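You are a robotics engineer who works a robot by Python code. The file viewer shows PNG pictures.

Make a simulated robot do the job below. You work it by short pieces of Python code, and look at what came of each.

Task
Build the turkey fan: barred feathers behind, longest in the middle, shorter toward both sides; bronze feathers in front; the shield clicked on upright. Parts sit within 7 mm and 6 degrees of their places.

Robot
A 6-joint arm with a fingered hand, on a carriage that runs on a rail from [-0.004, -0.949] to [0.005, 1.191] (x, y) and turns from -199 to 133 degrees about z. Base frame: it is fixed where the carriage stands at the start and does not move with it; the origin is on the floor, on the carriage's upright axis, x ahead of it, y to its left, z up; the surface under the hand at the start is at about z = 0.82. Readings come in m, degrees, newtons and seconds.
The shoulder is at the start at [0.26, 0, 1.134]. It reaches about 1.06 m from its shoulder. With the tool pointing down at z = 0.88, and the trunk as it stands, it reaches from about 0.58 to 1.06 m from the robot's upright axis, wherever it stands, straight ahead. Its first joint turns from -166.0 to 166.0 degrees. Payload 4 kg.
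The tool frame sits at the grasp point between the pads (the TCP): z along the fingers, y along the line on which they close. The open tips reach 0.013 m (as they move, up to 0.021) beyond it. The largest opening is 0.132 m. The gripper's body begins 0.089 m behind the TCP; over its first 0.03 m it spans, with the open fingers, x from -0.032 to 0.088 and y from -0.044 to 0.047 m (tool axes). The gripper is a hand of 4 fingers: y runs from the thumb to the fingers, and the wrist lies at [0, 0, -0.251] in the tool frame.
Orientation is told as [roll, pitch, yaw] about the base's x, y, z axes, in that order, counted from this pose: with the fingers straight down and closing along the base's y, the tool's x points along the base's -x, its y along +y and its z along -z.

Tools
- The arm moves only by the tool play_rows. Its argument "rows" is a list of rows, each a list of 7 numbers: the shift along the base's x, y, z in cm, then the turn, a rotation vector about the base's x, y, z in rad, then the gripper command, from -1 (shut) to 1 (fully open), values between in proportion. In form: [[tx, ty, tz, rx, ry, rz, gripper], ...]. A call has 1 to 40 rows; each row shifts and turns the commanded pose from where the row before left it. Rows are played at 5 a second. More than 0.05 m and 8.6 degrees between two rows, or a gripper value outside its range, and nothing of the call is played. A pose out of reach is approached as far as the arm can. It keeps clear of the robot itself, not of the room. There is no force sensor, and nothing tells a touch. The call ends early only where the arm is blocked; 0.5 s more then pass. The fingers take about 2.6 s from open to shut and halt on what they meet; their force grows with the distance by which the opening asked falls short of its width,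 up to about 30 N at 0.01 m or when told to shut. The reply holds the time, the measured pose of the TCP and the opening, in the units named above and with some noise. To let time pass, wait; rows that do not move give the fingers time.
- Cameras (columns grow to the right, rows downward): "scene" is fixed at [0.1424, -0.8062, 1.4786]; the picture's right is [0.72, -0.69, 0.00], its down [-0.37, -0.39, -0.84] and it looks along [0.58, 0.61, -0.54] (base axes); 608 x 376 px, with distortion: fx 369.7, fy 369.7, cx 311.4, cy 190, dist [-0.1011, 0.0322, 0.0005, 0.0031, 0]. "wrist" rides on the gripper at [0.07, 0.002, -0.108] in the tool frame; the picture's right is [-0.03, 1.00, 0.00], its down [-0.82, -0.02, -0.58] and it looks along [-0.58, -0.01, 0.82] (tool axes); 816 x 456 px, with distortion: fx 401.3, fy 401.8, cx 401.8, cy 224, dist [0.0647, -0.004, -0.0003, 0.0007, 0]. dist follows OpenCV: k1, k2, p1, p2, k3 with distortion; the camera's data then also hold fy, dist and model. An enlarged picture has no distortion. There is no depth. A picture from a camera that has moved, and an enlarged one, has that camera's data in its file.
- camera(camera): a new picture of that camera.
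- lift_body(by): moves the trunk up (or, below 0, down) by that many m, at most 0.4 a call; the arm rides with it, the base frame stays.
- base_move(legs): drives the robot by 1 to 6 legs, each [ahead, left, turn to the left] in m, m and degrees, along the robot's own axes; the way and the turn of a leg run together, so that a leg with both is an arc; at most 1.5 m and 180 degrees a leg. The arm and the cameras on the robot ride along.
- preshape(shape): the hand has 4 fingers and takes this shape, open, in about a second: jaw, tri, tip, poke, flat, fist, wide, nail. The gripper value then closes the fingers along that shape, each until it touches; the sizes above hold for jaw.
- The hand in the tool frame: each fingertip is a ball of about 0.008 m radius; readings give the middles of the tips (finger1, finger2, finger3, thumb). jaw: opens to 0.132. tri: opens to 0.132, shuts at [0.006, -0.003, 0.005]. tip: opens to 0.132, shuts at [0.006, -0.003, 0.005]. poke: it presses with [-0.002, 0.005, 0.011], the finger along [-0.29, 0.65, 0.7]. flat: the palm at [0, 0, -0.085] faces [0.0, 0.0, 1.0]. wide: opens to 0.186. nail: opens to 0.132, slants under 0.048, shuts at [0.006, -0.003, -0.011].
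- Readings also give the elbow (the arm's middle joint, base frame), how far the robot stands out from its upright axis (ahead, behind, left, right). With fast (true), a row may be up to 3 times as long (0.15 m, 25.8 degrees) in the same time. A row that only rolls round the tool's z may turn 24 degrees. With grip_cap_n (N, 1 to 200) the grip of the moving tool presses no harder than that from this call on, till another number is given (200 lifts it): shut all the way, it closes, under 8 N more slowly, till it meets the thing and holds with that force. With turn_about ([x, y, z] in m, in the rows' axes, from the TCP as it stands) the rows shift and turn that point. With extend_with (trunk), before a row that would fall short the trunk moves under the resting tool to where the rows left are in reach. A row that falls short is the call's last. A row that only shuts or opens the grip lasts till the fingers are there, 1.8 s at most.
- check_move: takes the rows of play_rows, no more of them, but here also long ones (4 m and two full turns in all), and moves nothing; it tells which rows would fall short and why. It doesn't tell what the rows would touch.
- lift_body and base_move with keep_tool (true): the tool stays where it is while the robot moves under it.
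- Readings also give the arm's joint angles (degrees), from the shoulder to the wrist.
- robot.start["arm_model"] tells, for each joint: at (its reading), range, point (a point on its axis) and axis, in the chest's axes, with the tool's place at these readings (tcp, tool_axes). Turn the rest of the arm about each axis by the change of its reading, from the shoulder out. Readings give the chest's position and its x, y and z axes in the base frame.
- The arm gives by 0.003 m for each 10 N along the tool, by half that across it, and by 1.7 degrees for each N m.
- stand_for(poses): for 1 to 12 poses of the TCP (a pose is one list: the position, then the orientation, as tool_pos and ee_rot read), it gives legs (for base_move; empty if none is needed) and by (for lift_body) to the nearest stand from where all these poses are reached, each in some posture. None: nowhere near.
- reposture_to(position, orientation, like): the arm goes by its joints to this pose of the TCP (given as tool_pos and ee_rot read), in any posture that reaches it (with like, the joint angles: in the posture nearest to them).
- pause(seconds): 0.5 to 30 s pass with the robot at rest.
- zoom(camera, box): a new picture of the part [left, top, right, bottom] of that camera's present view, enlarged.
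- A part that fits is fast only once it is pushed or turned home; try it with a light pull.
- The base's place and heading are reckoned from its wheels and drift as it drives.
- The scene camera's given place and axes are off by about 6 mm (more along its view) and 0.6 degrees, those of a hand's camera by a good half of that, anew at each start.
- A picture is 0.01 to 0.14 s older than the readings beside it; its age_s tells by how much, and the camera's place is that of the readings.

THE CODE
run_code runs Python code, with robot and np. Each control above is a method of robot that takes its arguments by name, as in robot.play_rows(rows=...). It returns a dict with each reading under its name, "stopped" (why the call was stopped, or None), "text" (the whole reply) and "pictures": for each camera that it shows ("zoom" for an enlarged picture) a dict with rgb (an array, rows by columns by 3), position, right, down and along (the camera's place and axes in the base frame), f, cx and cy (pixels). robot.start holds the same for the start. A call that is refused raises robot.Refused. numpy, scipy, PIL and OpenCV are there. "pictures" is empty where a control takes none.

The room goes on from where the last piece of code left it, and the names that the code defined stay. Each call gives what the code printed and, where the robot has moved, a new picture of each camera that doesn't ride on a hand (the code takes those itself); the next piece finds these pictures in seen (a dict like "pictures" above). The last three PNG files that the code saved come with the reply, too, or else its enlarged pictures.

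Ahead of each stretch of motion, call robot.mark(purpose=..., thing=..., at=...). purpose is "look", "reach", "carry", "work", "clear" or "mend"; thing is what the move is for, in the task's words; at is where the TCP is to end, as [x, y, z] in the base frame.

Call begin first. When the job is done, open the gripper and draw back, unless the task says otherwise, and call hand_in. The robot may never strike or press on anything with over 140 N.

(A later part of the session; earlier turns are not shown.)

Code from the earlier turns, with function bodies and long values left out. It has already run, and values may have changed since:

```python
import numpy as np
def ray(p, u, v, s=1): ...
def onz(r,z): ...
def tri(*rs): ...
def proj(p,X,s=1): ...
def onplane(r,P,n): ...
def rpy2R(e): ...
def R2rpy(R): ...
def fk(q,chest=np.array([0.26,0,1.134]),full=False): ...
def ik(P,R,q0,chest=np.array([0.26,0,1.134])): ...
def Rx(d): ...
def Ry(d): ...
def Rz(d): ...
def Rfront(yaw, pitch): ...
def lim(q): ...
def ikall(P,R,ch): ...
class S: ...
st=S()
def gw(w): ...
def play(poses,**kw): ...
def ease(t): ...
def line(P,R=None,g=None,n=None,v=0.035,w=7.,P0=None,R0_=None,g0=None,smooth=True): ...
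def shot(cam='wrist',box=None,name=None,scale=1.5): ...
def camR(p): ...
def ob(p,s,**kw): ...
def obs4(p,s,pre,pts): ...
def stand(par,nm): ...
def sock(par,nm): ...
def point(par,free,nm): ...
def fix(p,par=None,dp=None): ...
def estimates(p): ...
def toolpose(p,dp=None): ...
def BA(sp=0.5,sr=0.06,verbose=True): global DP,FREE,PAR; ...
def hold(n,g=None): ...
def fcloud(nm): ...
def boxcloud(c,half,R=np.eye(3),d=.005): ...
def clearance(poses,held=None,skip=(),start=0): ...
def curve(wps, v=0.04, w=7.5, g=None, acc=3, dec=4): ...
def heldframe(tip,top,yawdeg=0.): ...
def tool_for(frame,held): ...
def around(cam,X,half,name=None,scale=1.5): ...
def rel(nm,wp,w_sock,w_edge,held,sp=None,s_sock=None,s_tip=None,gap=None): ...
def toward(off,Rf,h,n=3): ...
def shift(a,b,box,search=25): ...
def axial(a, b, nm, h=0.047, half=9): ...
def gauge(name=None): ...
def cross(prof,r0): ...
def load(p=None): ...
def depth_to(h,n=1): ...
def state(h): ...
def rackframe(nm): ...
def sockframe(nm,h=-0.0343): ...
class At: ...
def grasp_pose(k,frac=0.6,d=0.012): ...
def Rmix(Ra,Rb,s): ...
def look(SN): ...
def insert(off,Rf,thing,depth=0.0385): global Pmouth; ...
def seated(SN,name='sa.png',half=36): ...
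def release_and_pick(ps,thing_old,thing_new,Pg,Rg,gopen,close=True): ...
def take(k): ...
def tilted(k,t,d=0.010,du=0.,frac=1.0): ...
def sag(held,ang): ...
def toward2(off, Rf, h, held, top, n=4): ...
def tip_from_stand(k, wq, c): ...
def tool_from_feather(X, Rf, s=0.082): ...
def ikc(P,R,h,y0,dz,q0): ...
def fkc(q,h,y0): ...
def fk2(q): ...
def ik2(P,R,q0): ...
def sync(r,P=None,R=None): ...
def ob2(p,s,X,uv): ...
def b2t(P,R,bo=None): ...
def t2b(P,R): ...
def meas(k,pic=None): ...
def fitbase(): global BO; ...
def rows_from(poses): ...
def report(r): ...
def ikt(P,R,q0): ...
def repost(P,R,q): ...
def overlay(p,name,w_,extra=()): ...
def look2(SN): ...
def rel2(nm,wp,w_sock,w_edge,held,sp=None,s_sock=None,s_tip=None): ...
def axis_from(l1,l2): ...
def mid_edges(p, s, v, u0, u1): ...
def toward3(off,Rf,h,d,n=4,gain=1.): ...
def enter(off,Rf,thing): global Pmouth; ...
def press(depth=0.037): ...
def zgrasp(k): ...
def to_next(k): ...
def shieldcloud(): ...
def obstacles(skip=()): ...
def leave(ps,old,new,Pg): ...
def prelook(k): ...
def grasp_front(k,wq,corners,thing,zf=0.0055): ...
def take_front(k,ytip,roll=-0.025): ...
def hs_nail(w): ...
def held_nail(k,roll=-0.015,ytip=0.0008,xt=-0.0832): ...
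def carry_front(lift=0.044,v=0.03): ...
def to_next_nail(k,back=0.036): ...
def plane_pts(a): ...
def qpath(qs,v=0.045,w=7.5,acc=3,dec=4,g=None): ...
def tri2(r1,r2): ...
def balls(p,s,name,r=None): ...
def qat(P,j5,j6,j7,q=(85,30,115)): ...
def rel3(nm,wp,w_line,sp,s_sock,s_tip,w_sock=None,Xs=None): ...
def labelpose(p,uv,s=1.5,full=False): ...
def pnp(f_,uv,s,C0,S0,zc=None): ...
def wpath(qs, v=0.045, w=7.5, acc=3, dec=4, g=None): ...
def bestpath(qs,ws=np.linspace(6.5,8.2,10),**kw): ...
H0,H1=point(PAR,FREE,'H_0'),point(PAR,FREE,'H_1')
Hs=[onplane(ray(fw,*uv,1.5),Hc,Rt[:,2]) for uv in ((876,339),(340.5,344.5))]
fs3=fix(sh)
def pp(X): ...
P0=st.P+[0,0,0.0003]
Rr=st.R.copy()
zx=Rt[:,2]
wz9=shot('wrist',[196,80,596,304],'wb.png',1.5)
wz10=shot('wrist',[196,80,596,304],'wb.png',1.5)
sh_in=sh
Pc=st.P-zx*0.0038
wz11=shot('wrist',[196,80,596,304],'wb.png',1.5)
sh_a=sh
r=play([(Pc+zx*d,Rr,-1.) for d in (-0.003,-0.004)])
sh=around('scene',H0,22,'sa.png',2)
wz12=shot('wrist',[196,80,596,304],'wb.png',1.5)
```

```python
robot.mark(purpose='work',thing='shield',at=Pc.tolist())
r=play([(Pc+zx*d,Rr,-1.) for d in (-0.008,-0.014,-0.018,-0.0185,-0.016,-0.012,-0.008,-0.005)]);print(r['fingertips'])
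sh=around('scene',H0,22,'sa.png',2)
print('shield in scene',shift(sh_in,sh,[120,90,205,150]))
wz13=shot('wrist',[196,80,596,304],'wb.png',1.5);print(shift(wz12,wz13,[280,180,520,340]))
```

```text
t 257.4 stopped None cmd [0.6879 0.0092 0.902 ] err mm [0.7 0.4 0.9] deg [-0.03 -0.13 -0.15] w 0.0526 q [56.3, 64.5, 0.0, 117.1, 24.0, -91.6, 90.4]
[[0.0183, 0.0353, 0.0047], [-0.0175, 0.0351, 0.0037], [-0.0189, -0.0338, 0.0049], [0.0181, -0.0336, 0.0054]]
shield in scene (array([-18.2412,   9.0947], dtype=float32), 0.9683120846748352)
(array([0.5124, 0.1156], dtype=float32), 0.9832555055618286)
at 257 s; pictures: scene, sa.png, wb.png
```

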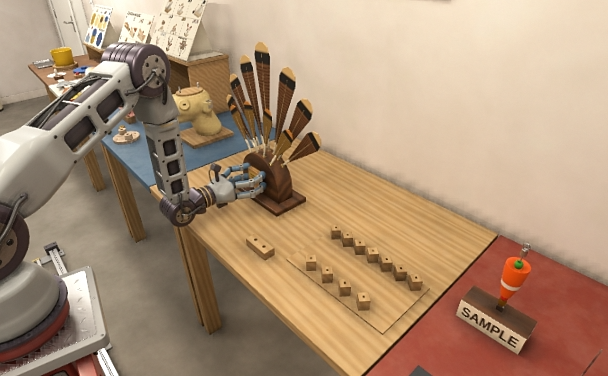

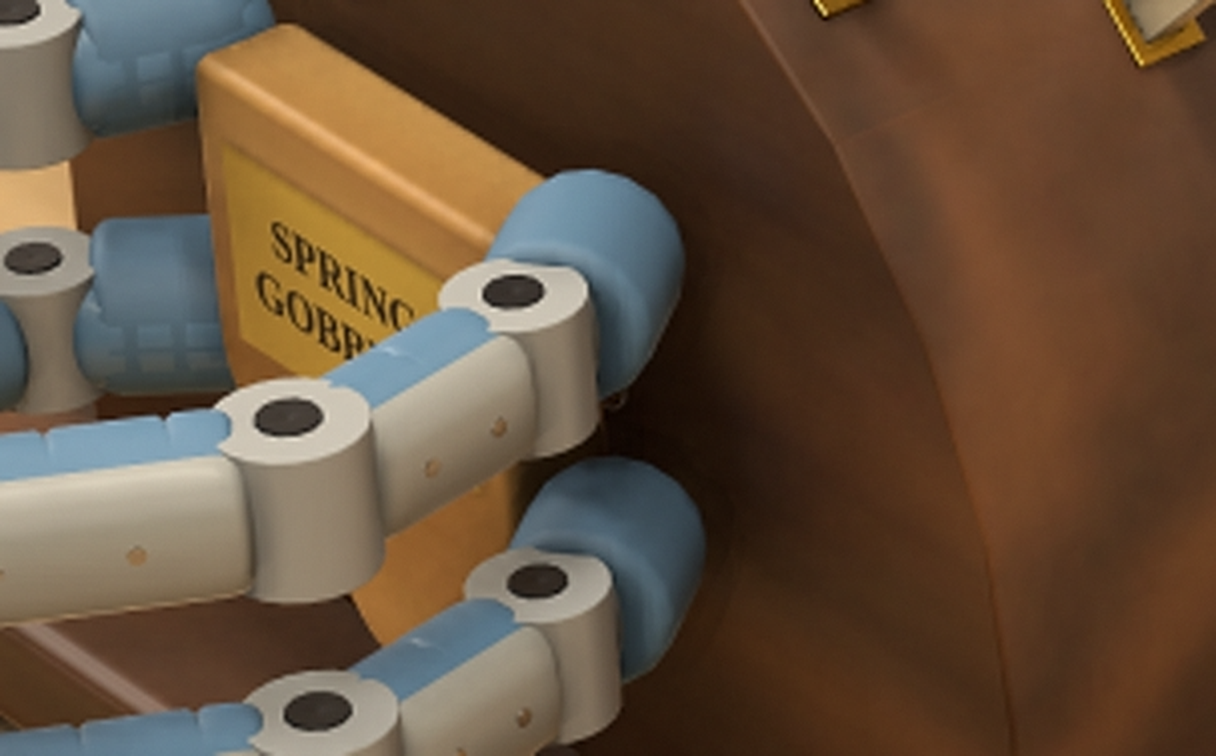

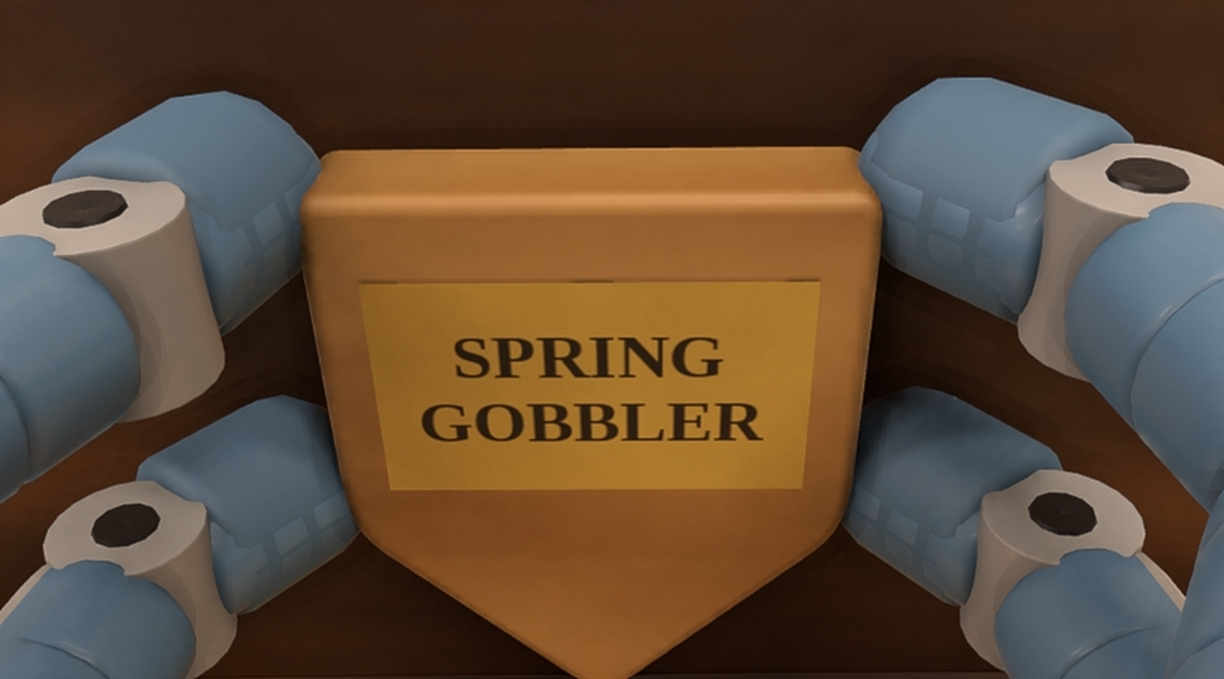

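```python
r=play([(Pc+zx*d,Rr,-1.) for d in (-0.002,0.001,0.004,0.0065,0.0085,0.0085)],grip_cap_n=12);print(r['fingertips'])
sh=around('scene',H0,22,'sa.png',2);sh_in2=sh
print('shield in scene',shift(sh_in,sh,[120,90,205,150]),'mount',shift(sh_in,sh,[545,3,603,38]))
wz14=shot('wrist',[196,80,596,304],'wb.png',1.5);print(shift(wz13,wz14,[280,180,520,340]))
```

```text
t 258.7 stopped None cmd [0.7014 0.0092 0.902 ] err mm [-7.8  0.3  0.1] deg [-0.15  0.12 -0.26] w 0.0523 q [56.5, 64.5, 0.0, 116.3, 23.9, -90.6, 89.9]
[[0.0183, 0.0353, 0.0047], [-0.0181, 0.0333, 0.0047], [-0.0189, -0.0338, 0.0049], [0.018, -0.0331, 0.0051]]
shield in scene (array([-0.0011,  0.345 ], dtype=float32), 0.9805278182029724) mount (array([ 0.0049, -0.0161], dtype=float32), 0.9990298748016357)
(array([0.8697, 0.9047], dtype=float32), 0.9903236627578735)
at 259 s; pictures: scene, sa.png, wb.png
```

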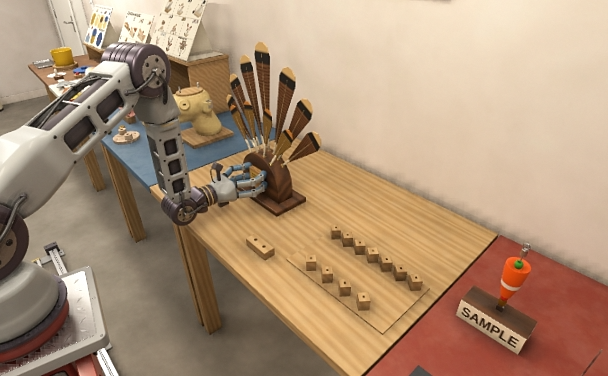

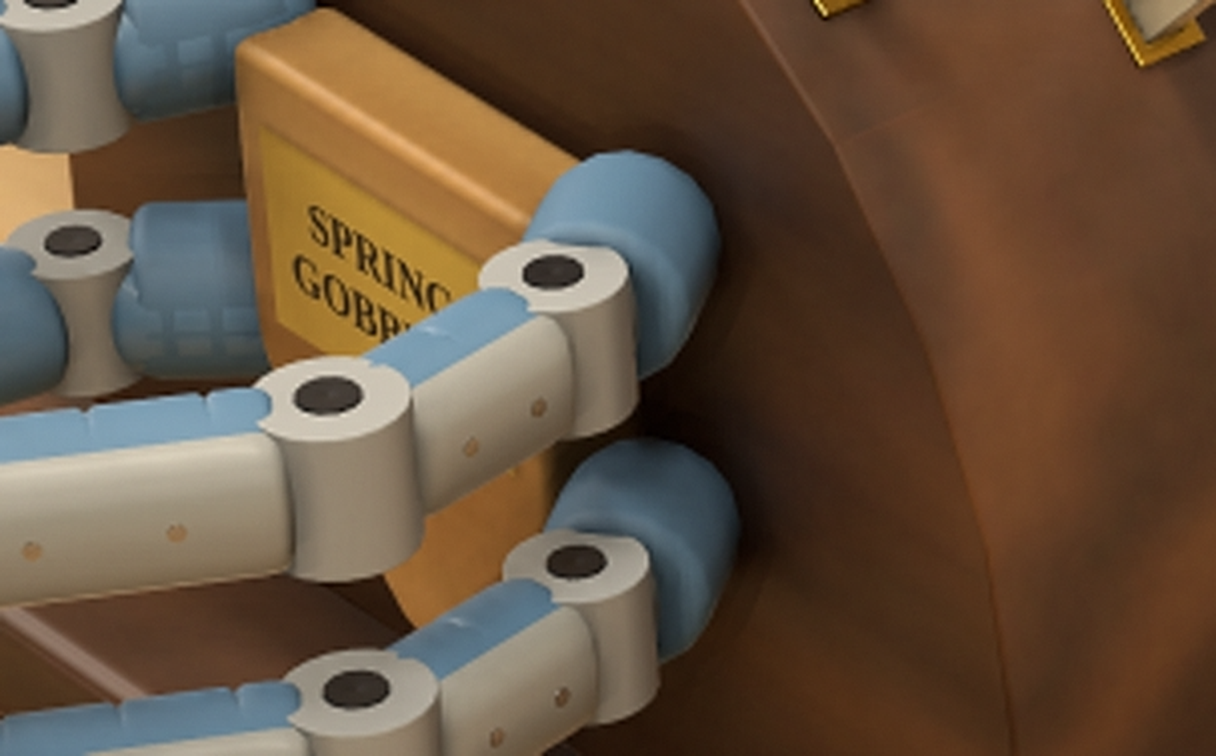

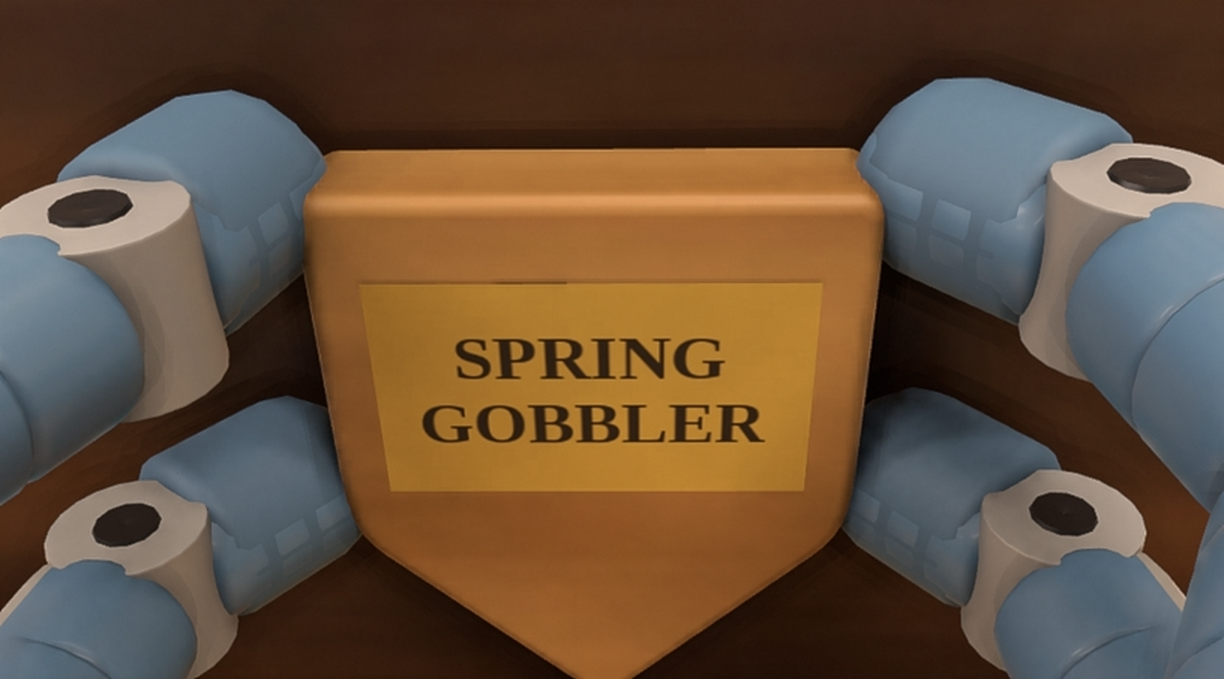

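```python
r=play([(Pc+zx*d,Rr,-1.) for d in (0.004,0.0005,-0.0015,-0.003)]);print(r['fingertips'])
sh=around('scene',H0,22,'sa.png',2)
print('shield in scene',shift(sh_in,sh,[120,90,205,150]))
wz15=shot('wrist',[196,80,596,304],'wb.png',1.5);print(shift(wz14,wz15,[280,180,520,340]))
```

```text
t 259.8 stopped None cmd [0.6899 0.0092 0.902 ] err mm [0.6 0.5 1.5] deg [ 0.03 -0.09 -0.05] w 0.0523 q [56.4, 64.4, 0.0, 116.9, 23.8, -91.3, 90.3]
[[0.0183, 0.0353, 0.0047], [-0.0181, 0.0333, 0.0047], [-0.0175, -0.033, 0.0052], [0.018, -0.0331, 0.0051]]
shield in scene (array([-8.0966,  4.3456], dtype=float32), 0.9844851493835449)
(array([0.1667, 0.278 ], dtype=float32), 0.9839103817939758)
at 260 s; pictures: scene, sa.png, wb.png
```

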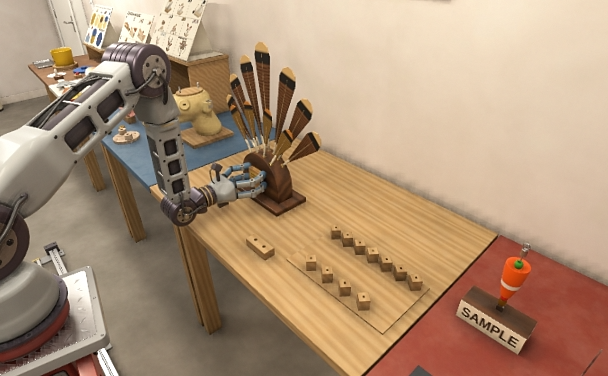

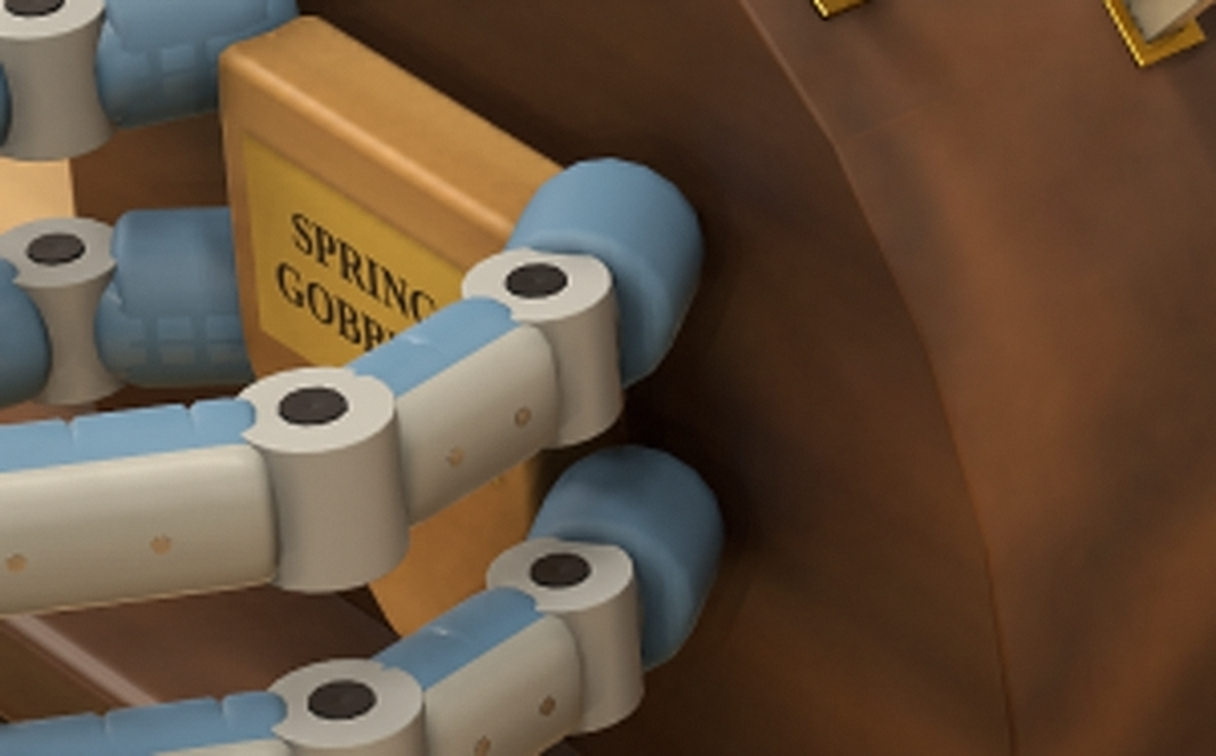

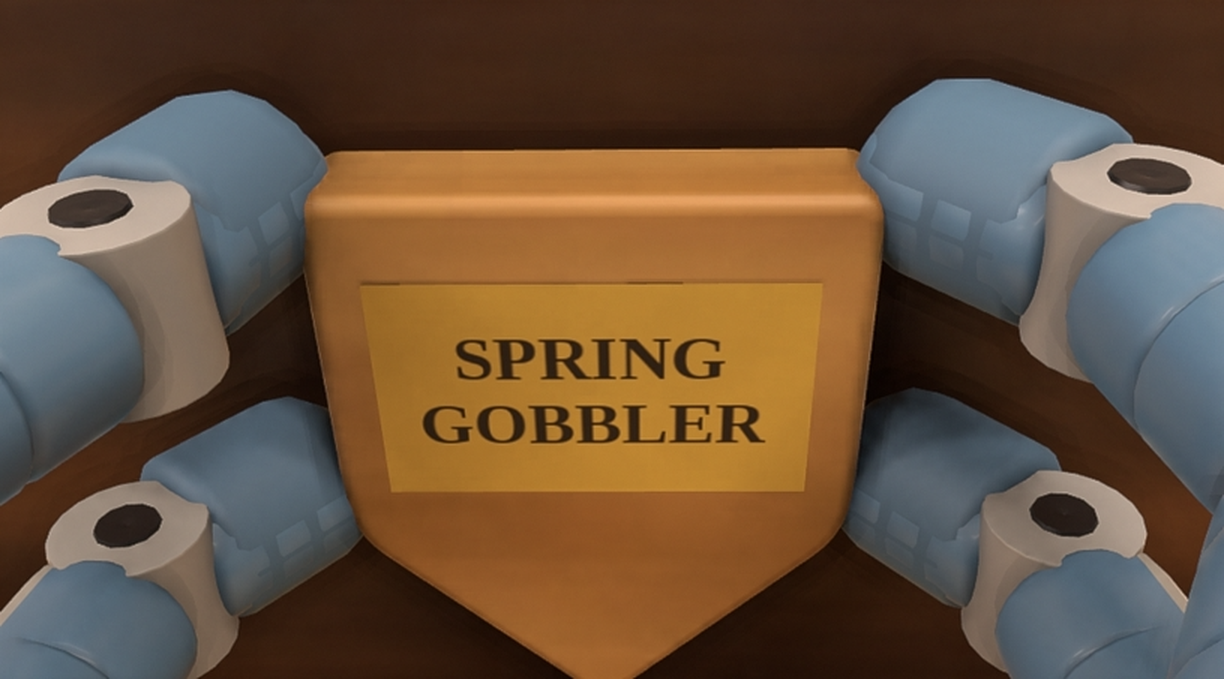

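```python
robot.mark(purpose='work',thing='shield',at=(Pc-zx*0.003).tolist())
P1=st.P.copy();P2_=P1-zx*0.003+[0,0,0.0000]
r=play([(P1,Rr,gw(0.064)),(P2_,Rr,gw(0.064)),(P2_,Rr,gw(0.064))],grip_cap_n=7);print(r['fingertips'])
sh=around('scene',H0,22,'sa.png',2)
print('shield in scene',shift(sh_in,sh,[120,90,205,150]))
wz16=shot('wrist',[196,80,596,304],'wb.png',1.5)
```

```text
t 261.4 stopped None cmd [0.6869 0.0092 0.902 ] err mm [-0.1  0.2  0.8] deg [-0.02  0.05 -0.03] w 0.0636 q [56.3, 64.4, 0.0, 117.4, 23.9, -91.6, 90.5]
[[0.0183, 0.0405, 0.0056], [-0.0184, 0.04, 0.0053], [-0.0185, -0.0394, 0.0044], [0.018, -0.0397, 0.0051]]
shield in scene (array([-12.9212,  10.7412], dtype=float32), 0.7996106743812561)
at 261 s; pictures: scene, sa.png, wb.png
```

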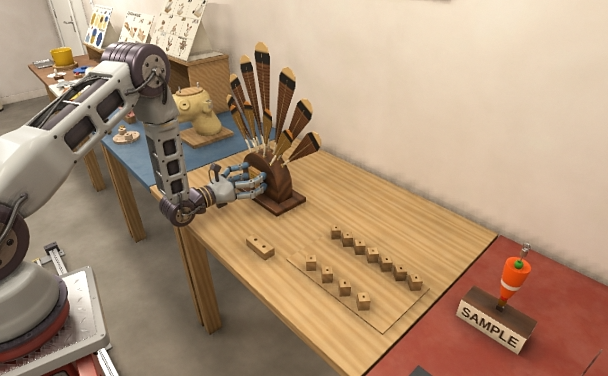

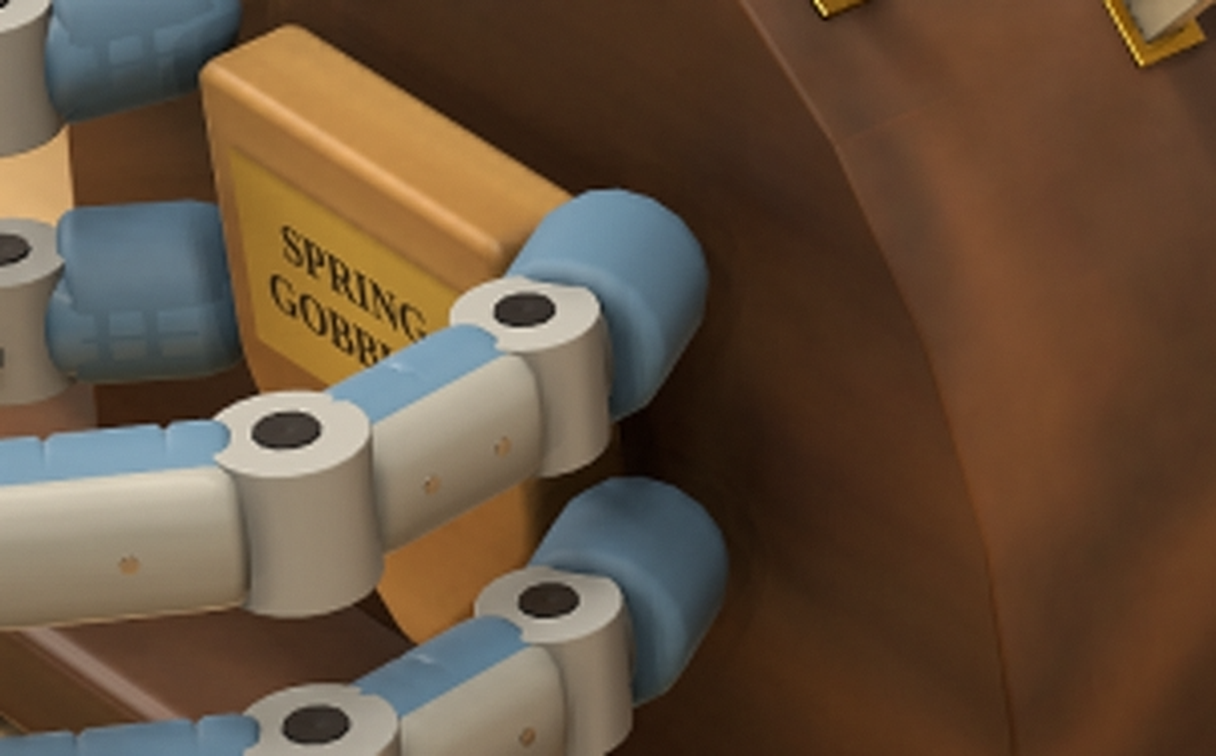

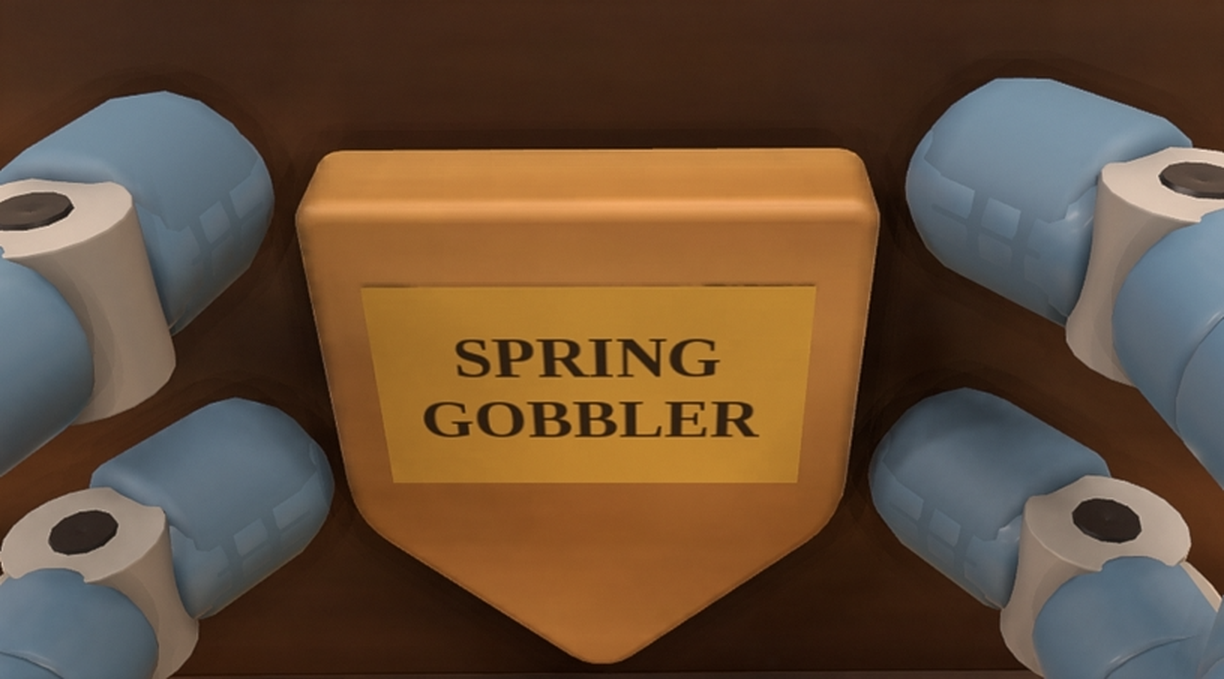

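```python
x16=labelpose(wz16,[(361,287),(816,285),(797,482),(393,483)],full=True)
Pb=np.array([0.662,st.P[1],0.8995]);P1=st.P.copy();g0=st.g;g1=gw(0.020)
robot.mark(purpose='work',thing='shield',at=[0.68,float(Pb[1]),0.8995])
ps=[(P1+(Pb-P1)*a,Rr,g) for a,g in ((0.2,g0),(0.55,g0),(0.85,g0),(1,g0),(1,g1))]
r=play(ps,grip_cap_n=12);print(r['fingertips'],r['width'])
sh=around('scene',H0,30,'sa.png',2);sh_free=sh
wf=shot('wrist',None,'wb.png',1.5)
```

```text
label in tool [-0.59  0.    1.15 -0.31  2.62  0.33] rms 0.34
t 264.3 stopped None cmd [0.662  0.0092 0.8995] err mm [-0.3  0.5  0.2] deg [-0.07  0.07 -0.06] w 0.0194 q [54.8, 64.7, 0.0, 120.7, 25.5, -94.8, 92.0]
[[0.0177, 0.0163, 0.0049], [-0.0179, 0.0152, 0.005], [-0.0181, -0.0157, 0.005], [0.0179, -0.0171, 0.0054]] 0.0194
at 264 s; pictures: scene, sa.png, wb.png
```

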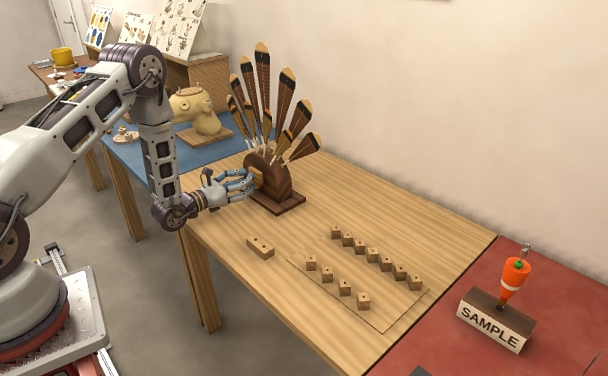

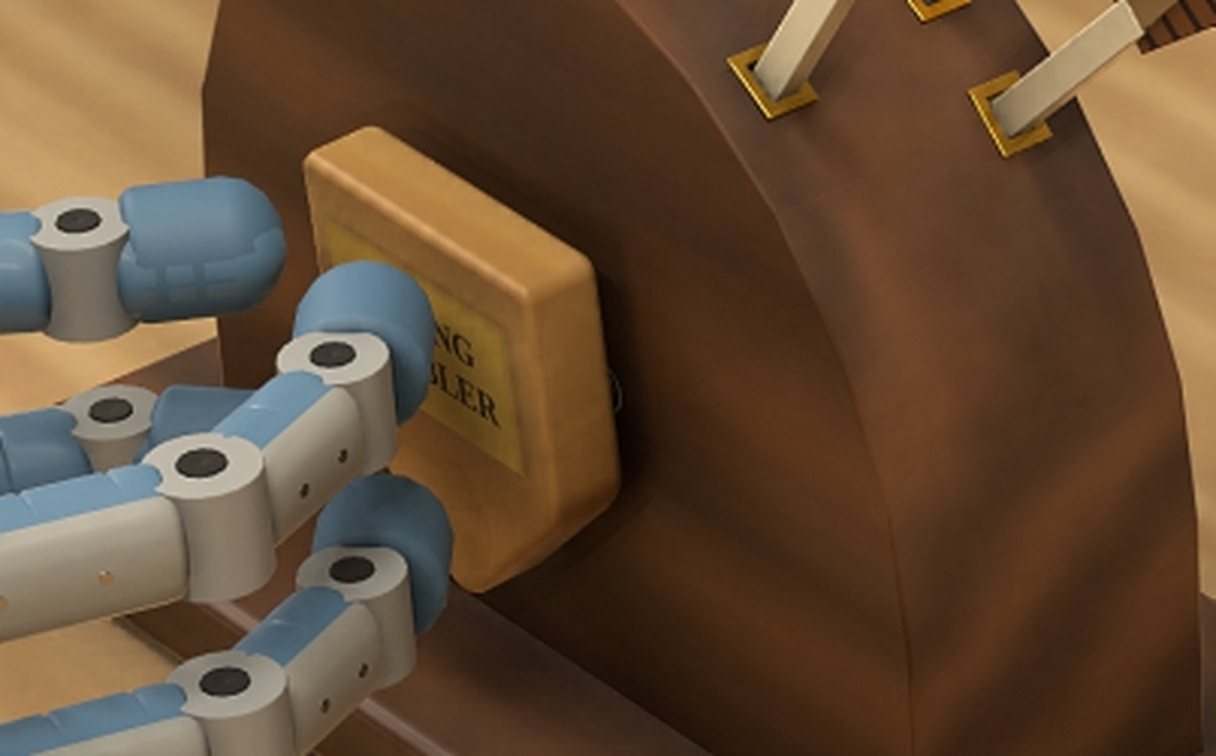

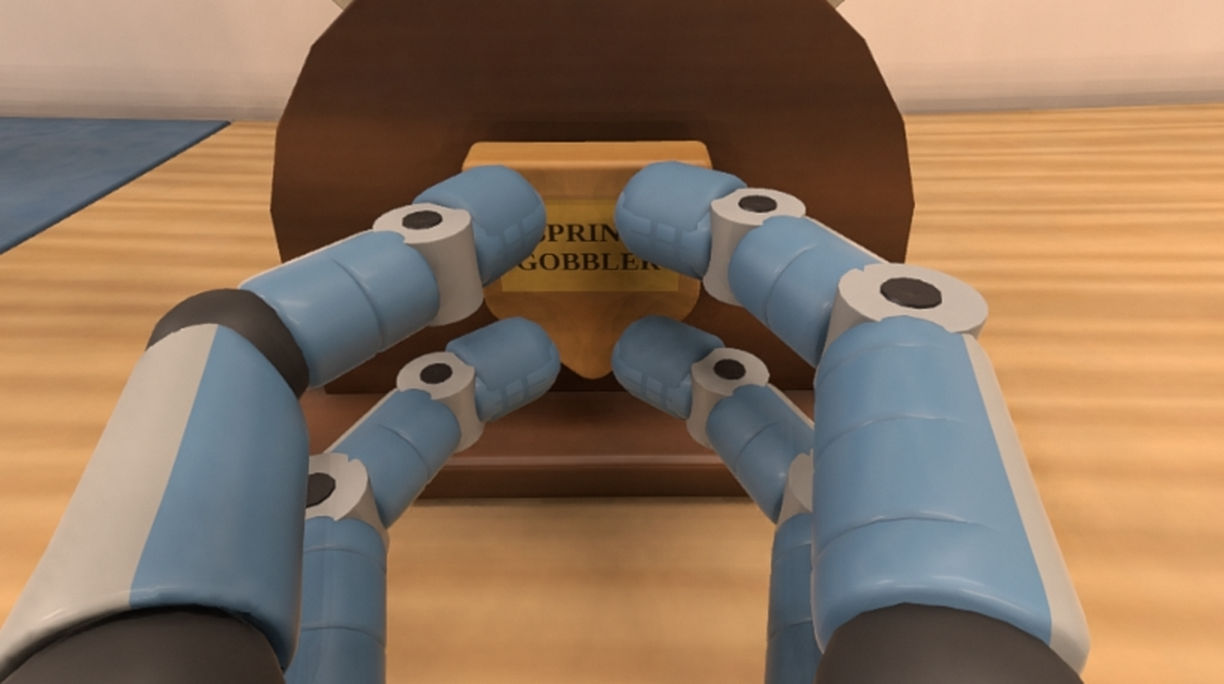

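```python
P1=st.P.copy()
r=play([(P1+zx*(x_-0.662),Rr,st.g) for x_ in (0.667,0.673,0.677,0.680,0.683,0.686,0.689,0.689)]);print(r['fingertips'],r['width'])
sh=around('scene',H0,22,'sa.png',2);sh_in3=sh
print('top edge vs first stop',shift(sh_in,sh,[140,2,200,30]))
wz17=shot('wrist',[196,80,596,304],'wb.png',1.5)
```

```text
t 266.4 stopped None cmd [0.689  0.0091 0.8995] err mm [-9.4 -0.2  0.2] deg [-0.17  0.03  0.08] w 0.0214 q [56.0, 64.8, 0.0, 118.2, 24.1, -92.7, 90.8]
[[0.0178, 0.0184, 0.0051], [-0.0178, 0.0183, 0.0051], [-0.0173, -0.0179, 0.0043], [0.0193, -0.0175, 0.0051]] 0.0214
top edge vs first stop (array([ 2.742, -2.   ]), 0.9632435441017151)
at 266 s; pictures: scene, sa.png, wb.png
```

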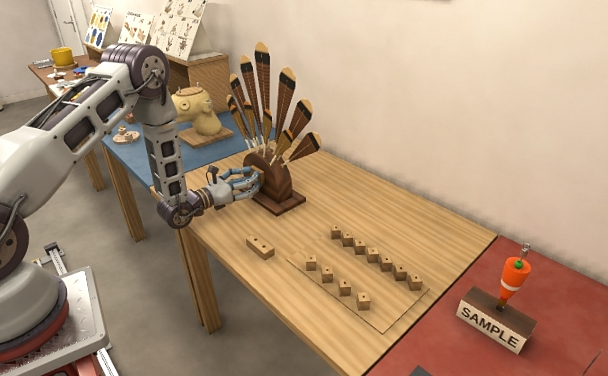

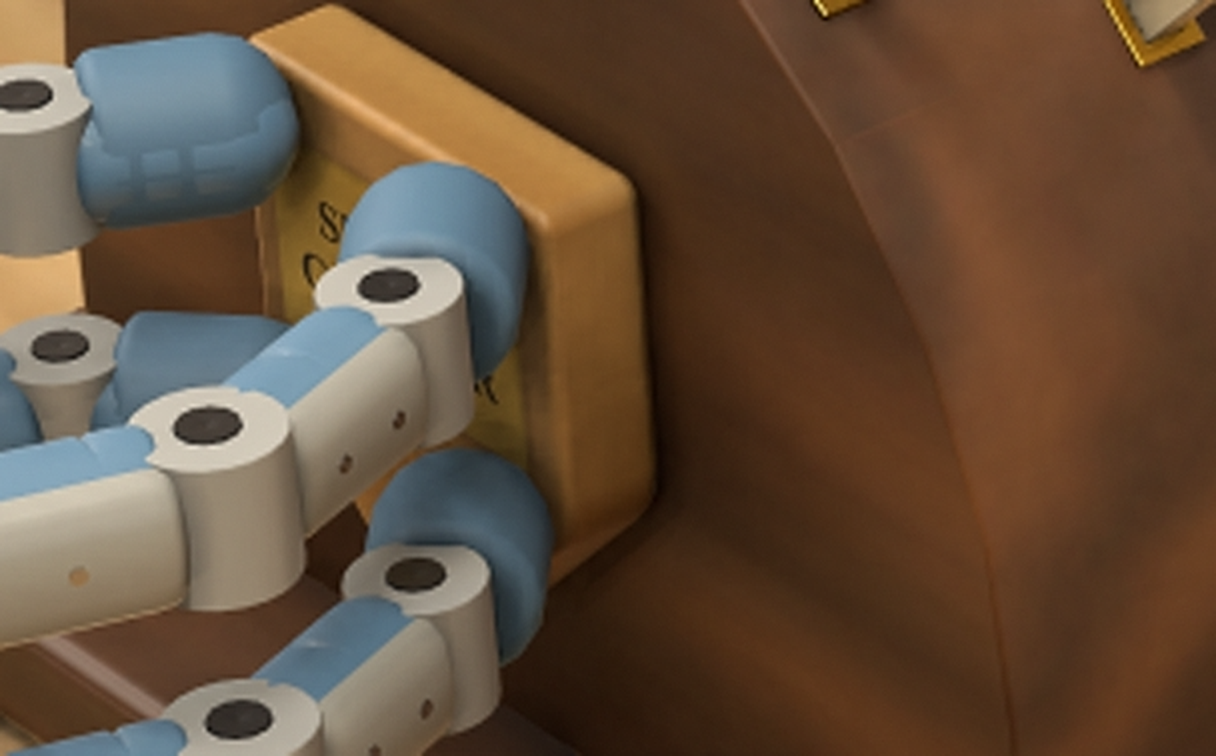

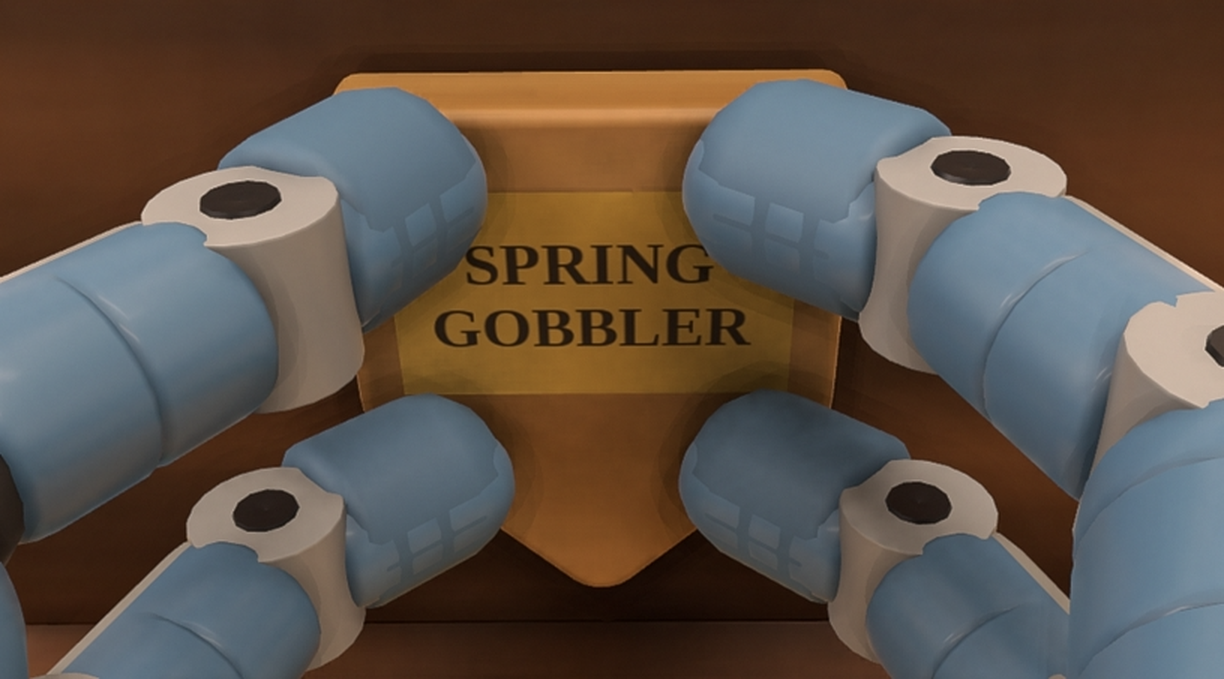

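```python
P1=st.P.copy();g0=st.g
def atx(x_,z_): return np.array([x_,P1[1],z_])
robot.mark(purpose='reach',thing='shield',at=[0.6918,float(P1[1]),0.902])
r=play([(atx(0.682,0.8995),Rr,g0),(atx(0.675,0.9),Rr,g0),(atx(0.671,0.9015),Rr,g0),(atx(0.670,0.902),Rr,gw(0.066)),(atx(0.670,0.902),Rr,gw(0.066))],grip_cap_n=7);print(r['fingertips'],r['width'])
sh=around('scene',H0,22,'sa.png',2);sh_rel=sh
print('corner vs pressed',shift(sh_in3,sh,[270,75,335,135]))
wz18=shot('wrist',[196,60,596,284],'wb.png',1.5)
```

```text
t 267.9 stopped None cmd [0.67   0.0091 0.902 ] err mm [ 0.8 -0.  -0.9] deg [-0.07  0.11 -0.12] w 0.0567 q [55.4, 64.5, 0.0, 119.6, 24.9, -93.6, 91.4]
[[0.0181, 0.0362, 0.005], [-0.0183, 0.0363, 0.0049], [-0.0178, -0.0357, 0.005], [0.0179, -0.0376, 0.0058]] 0.0567
corner vs pressed (array([ 0.0339, -0.0009], dtype=float32), 0.9916784763336182)
at 268 s; pictures: scene, sa.png, wb.png
```

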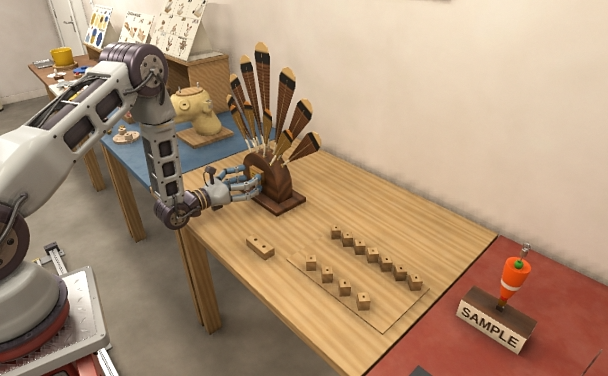

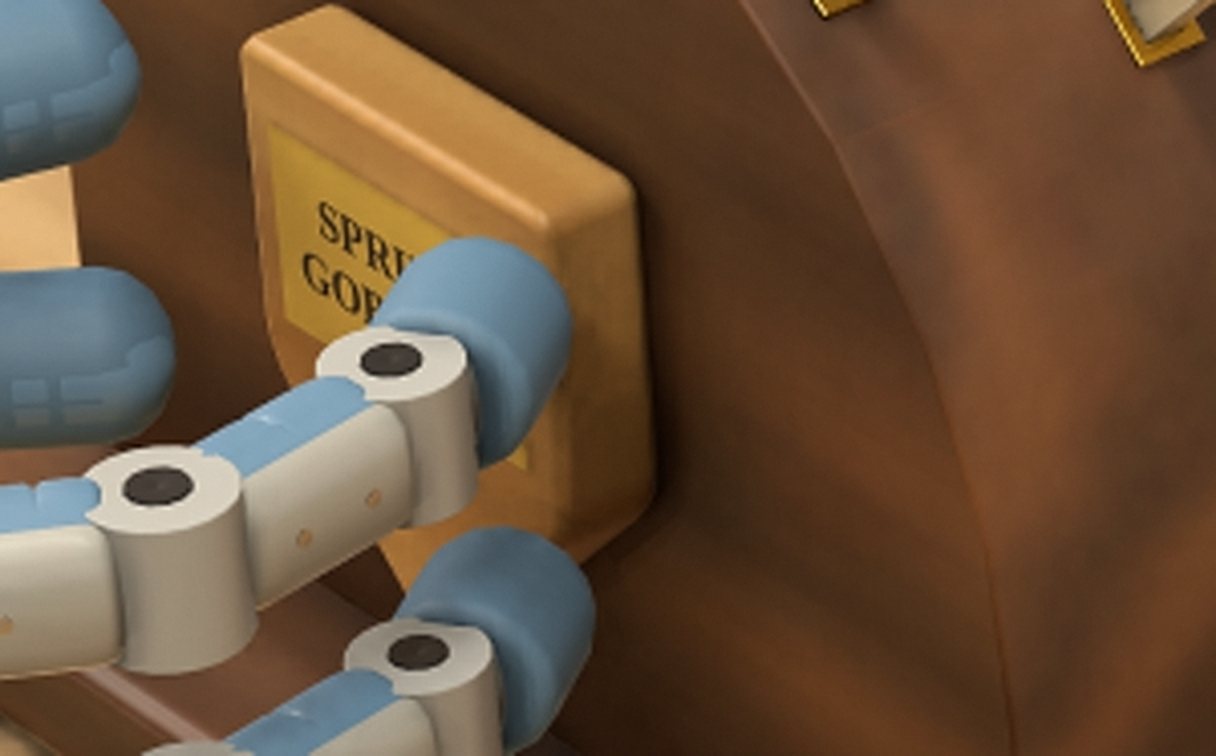

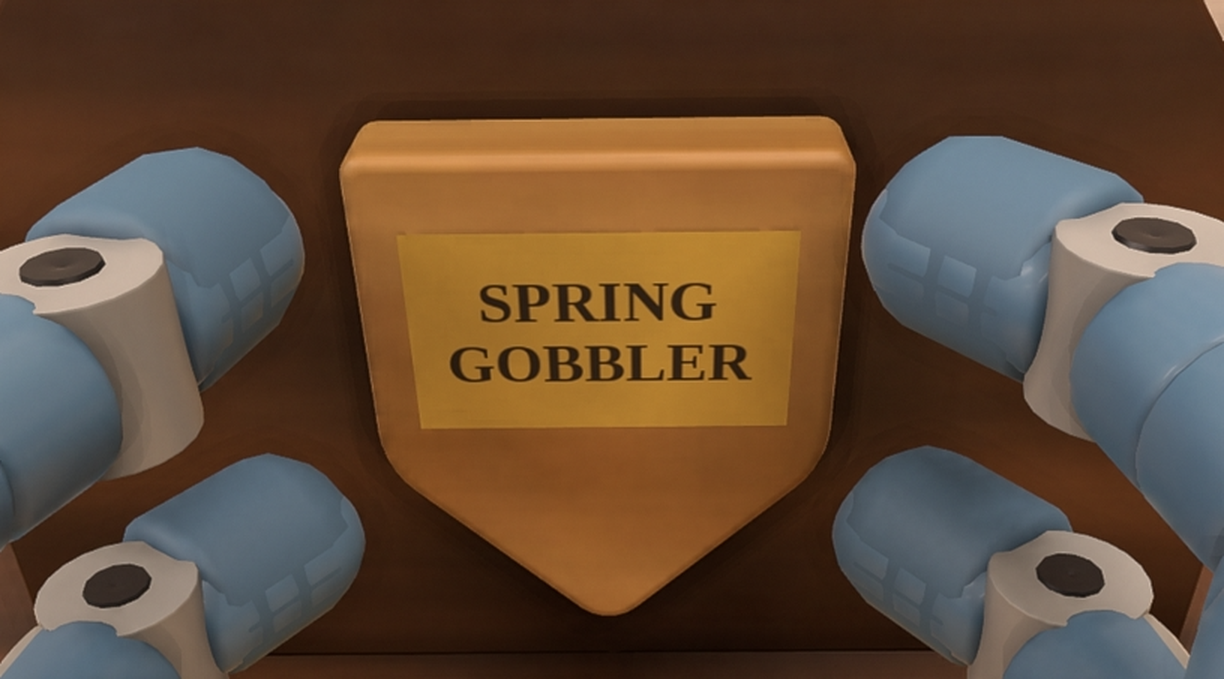

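```python
r=play([(st.P.copy(),Rr,gw(0.070))],grip_cap_n=12);print(r['fingertips'],r['width'])
if min(abs(t[1]) for t in r['fingertips'])>0.0395:
    r=play(line(atx(0.6918,0.902),Rr,st.g,4));print(r['fingertips'])
    r=play(hold(2,-1.),grip_cap_n=7);print(r['fingertips'],r['width'])
sh=around('scene',H0,22,'sa.png',2);sh_g=sh
print('label vs flush',shift(sh_rel,sh,[130,85,185,130]))
wz19=shot('wrist',[196,80,596,304],'wb.png',1.5)
```

```text
t 268.6 stopped None cmd [0.67   0.0091 0.902 ] err mm [ 0.8 -0.  -0.9] deg [-0.07  0.11 -0.08] w 0.0697 q [55.4, 64.5, 0.0, 119.6, 24.9, -93.6, 91.4]
[[0.0178, 0.0432, 0.0048], [-0.0181, 0.0437, 0.0047], [-0.0185, -0.0434, 0.0045], [0.0187, -0.0432, 0.0054]] 0.0697
t 269.7 stopped None cmd [0.6918 0.0091 0.902 ] err mm [ 0.7  0.2 -0.3] deg [-0.1   0.1  -0.06] w 0.0698 q [56.6, 64.6, 0.0, 116.5, 23.6, -90.9, 90.1]
[[0.0178, 0.0432, 0.0048], [-0.0181, 0.0437, 0.0047], [-0.0185, -0.0434, 0.0045], [0.0187, -0.0432, 0.0054]]
t 271.2 stopped None cmd [0.6918 0.0091 0.902 ] err mm [ 0.7 -0.2 -0.3] deg [-0.08  0.1  -0.14] w 0.0527 q [56.6, 64.6, 0.0, 116.5, 23.7, -90.9, 90.1]
[[0.0181, 0.0346, 0.0047], [-0.0178, 0.0345, 0.0052], [-0.0181, -0.0348, 0.0048], [0.0188, -0.034, 0.0051]] 0.0527
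label vs flush (array([ 0.0224, -0.015 ], dtype=float32), 0.99085533618927)
at 271 s; pictures: scene, sa.png, wb.png
```

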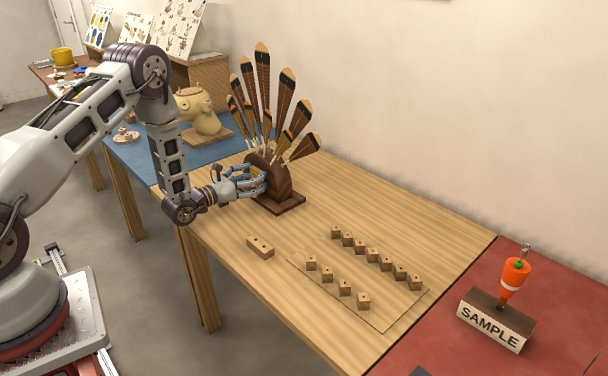

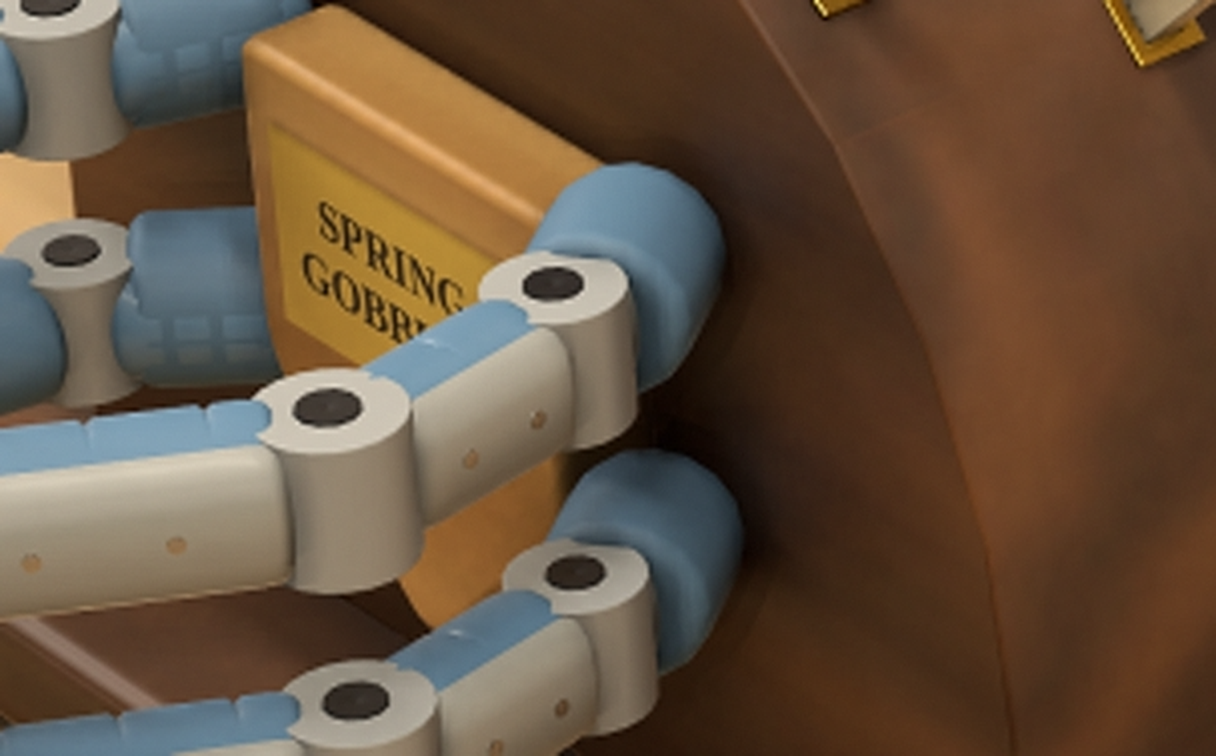

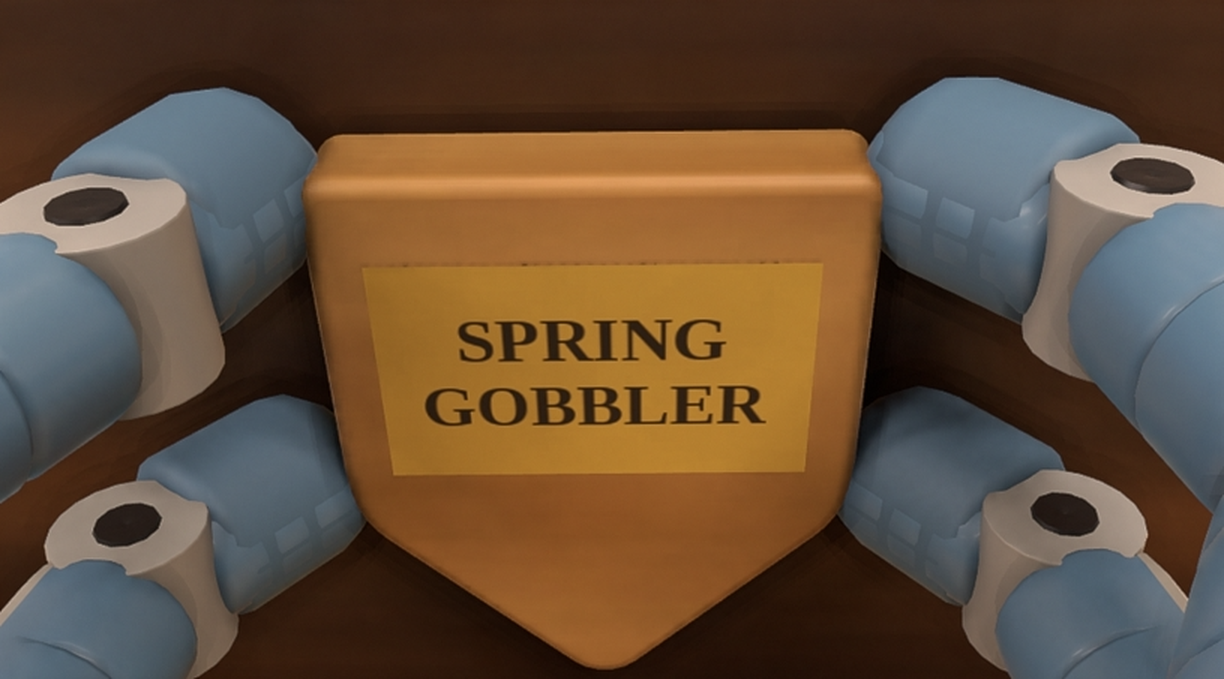

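```python
robot.mark(purpose='work',thing='shield',at=(st.P-zx*0.002).tolist())
P1=st.P.copy()
r=play([(P1-zx*d,Rr,-1.) for d in (0.001,0.002)]);print(r['fingertips'])
sh=around('scene',H0,22,'sa.png',2)
print('label vs flush',shift(sh_g,sh,[130,85,185,130]),'hand',shift(sh_g,sh,[130,185,200,225]))
wz20=shot('wrist',[196,80,596,304],'wb.png',1.5);print(shift(wz19,wz20,[280,170,520,330]))
```

```text
t 271.9 stopped None cmd [0.6898 0.0091 0.902 ] err mm [ 2.5 -0.4  0.2] deg [-0.    0.1  -0.16] w 0.0528 q [56.6, 64.5, 0.0, 116.6, 23.7, -90.9, 90.2]
[[0.0181, 0.0346, 0.0047], [-0.0178, 0.0345, 0.0052], [-0.0181, -0.0348, 0.0048], [0.0188, -0.034, 0.0051]]
label vs flush (array([-0.0064,  0.0056], dtype=float32), 0.9973034858703613) hand (array([-0.4678, -0.9484], dtype=float32), 0.9859076738357544)
(array([0.1171, 0.4014], dtype=float32), 0.9767732620239258)
at 272 s; pictures: scene, sa.png, wb.png
```

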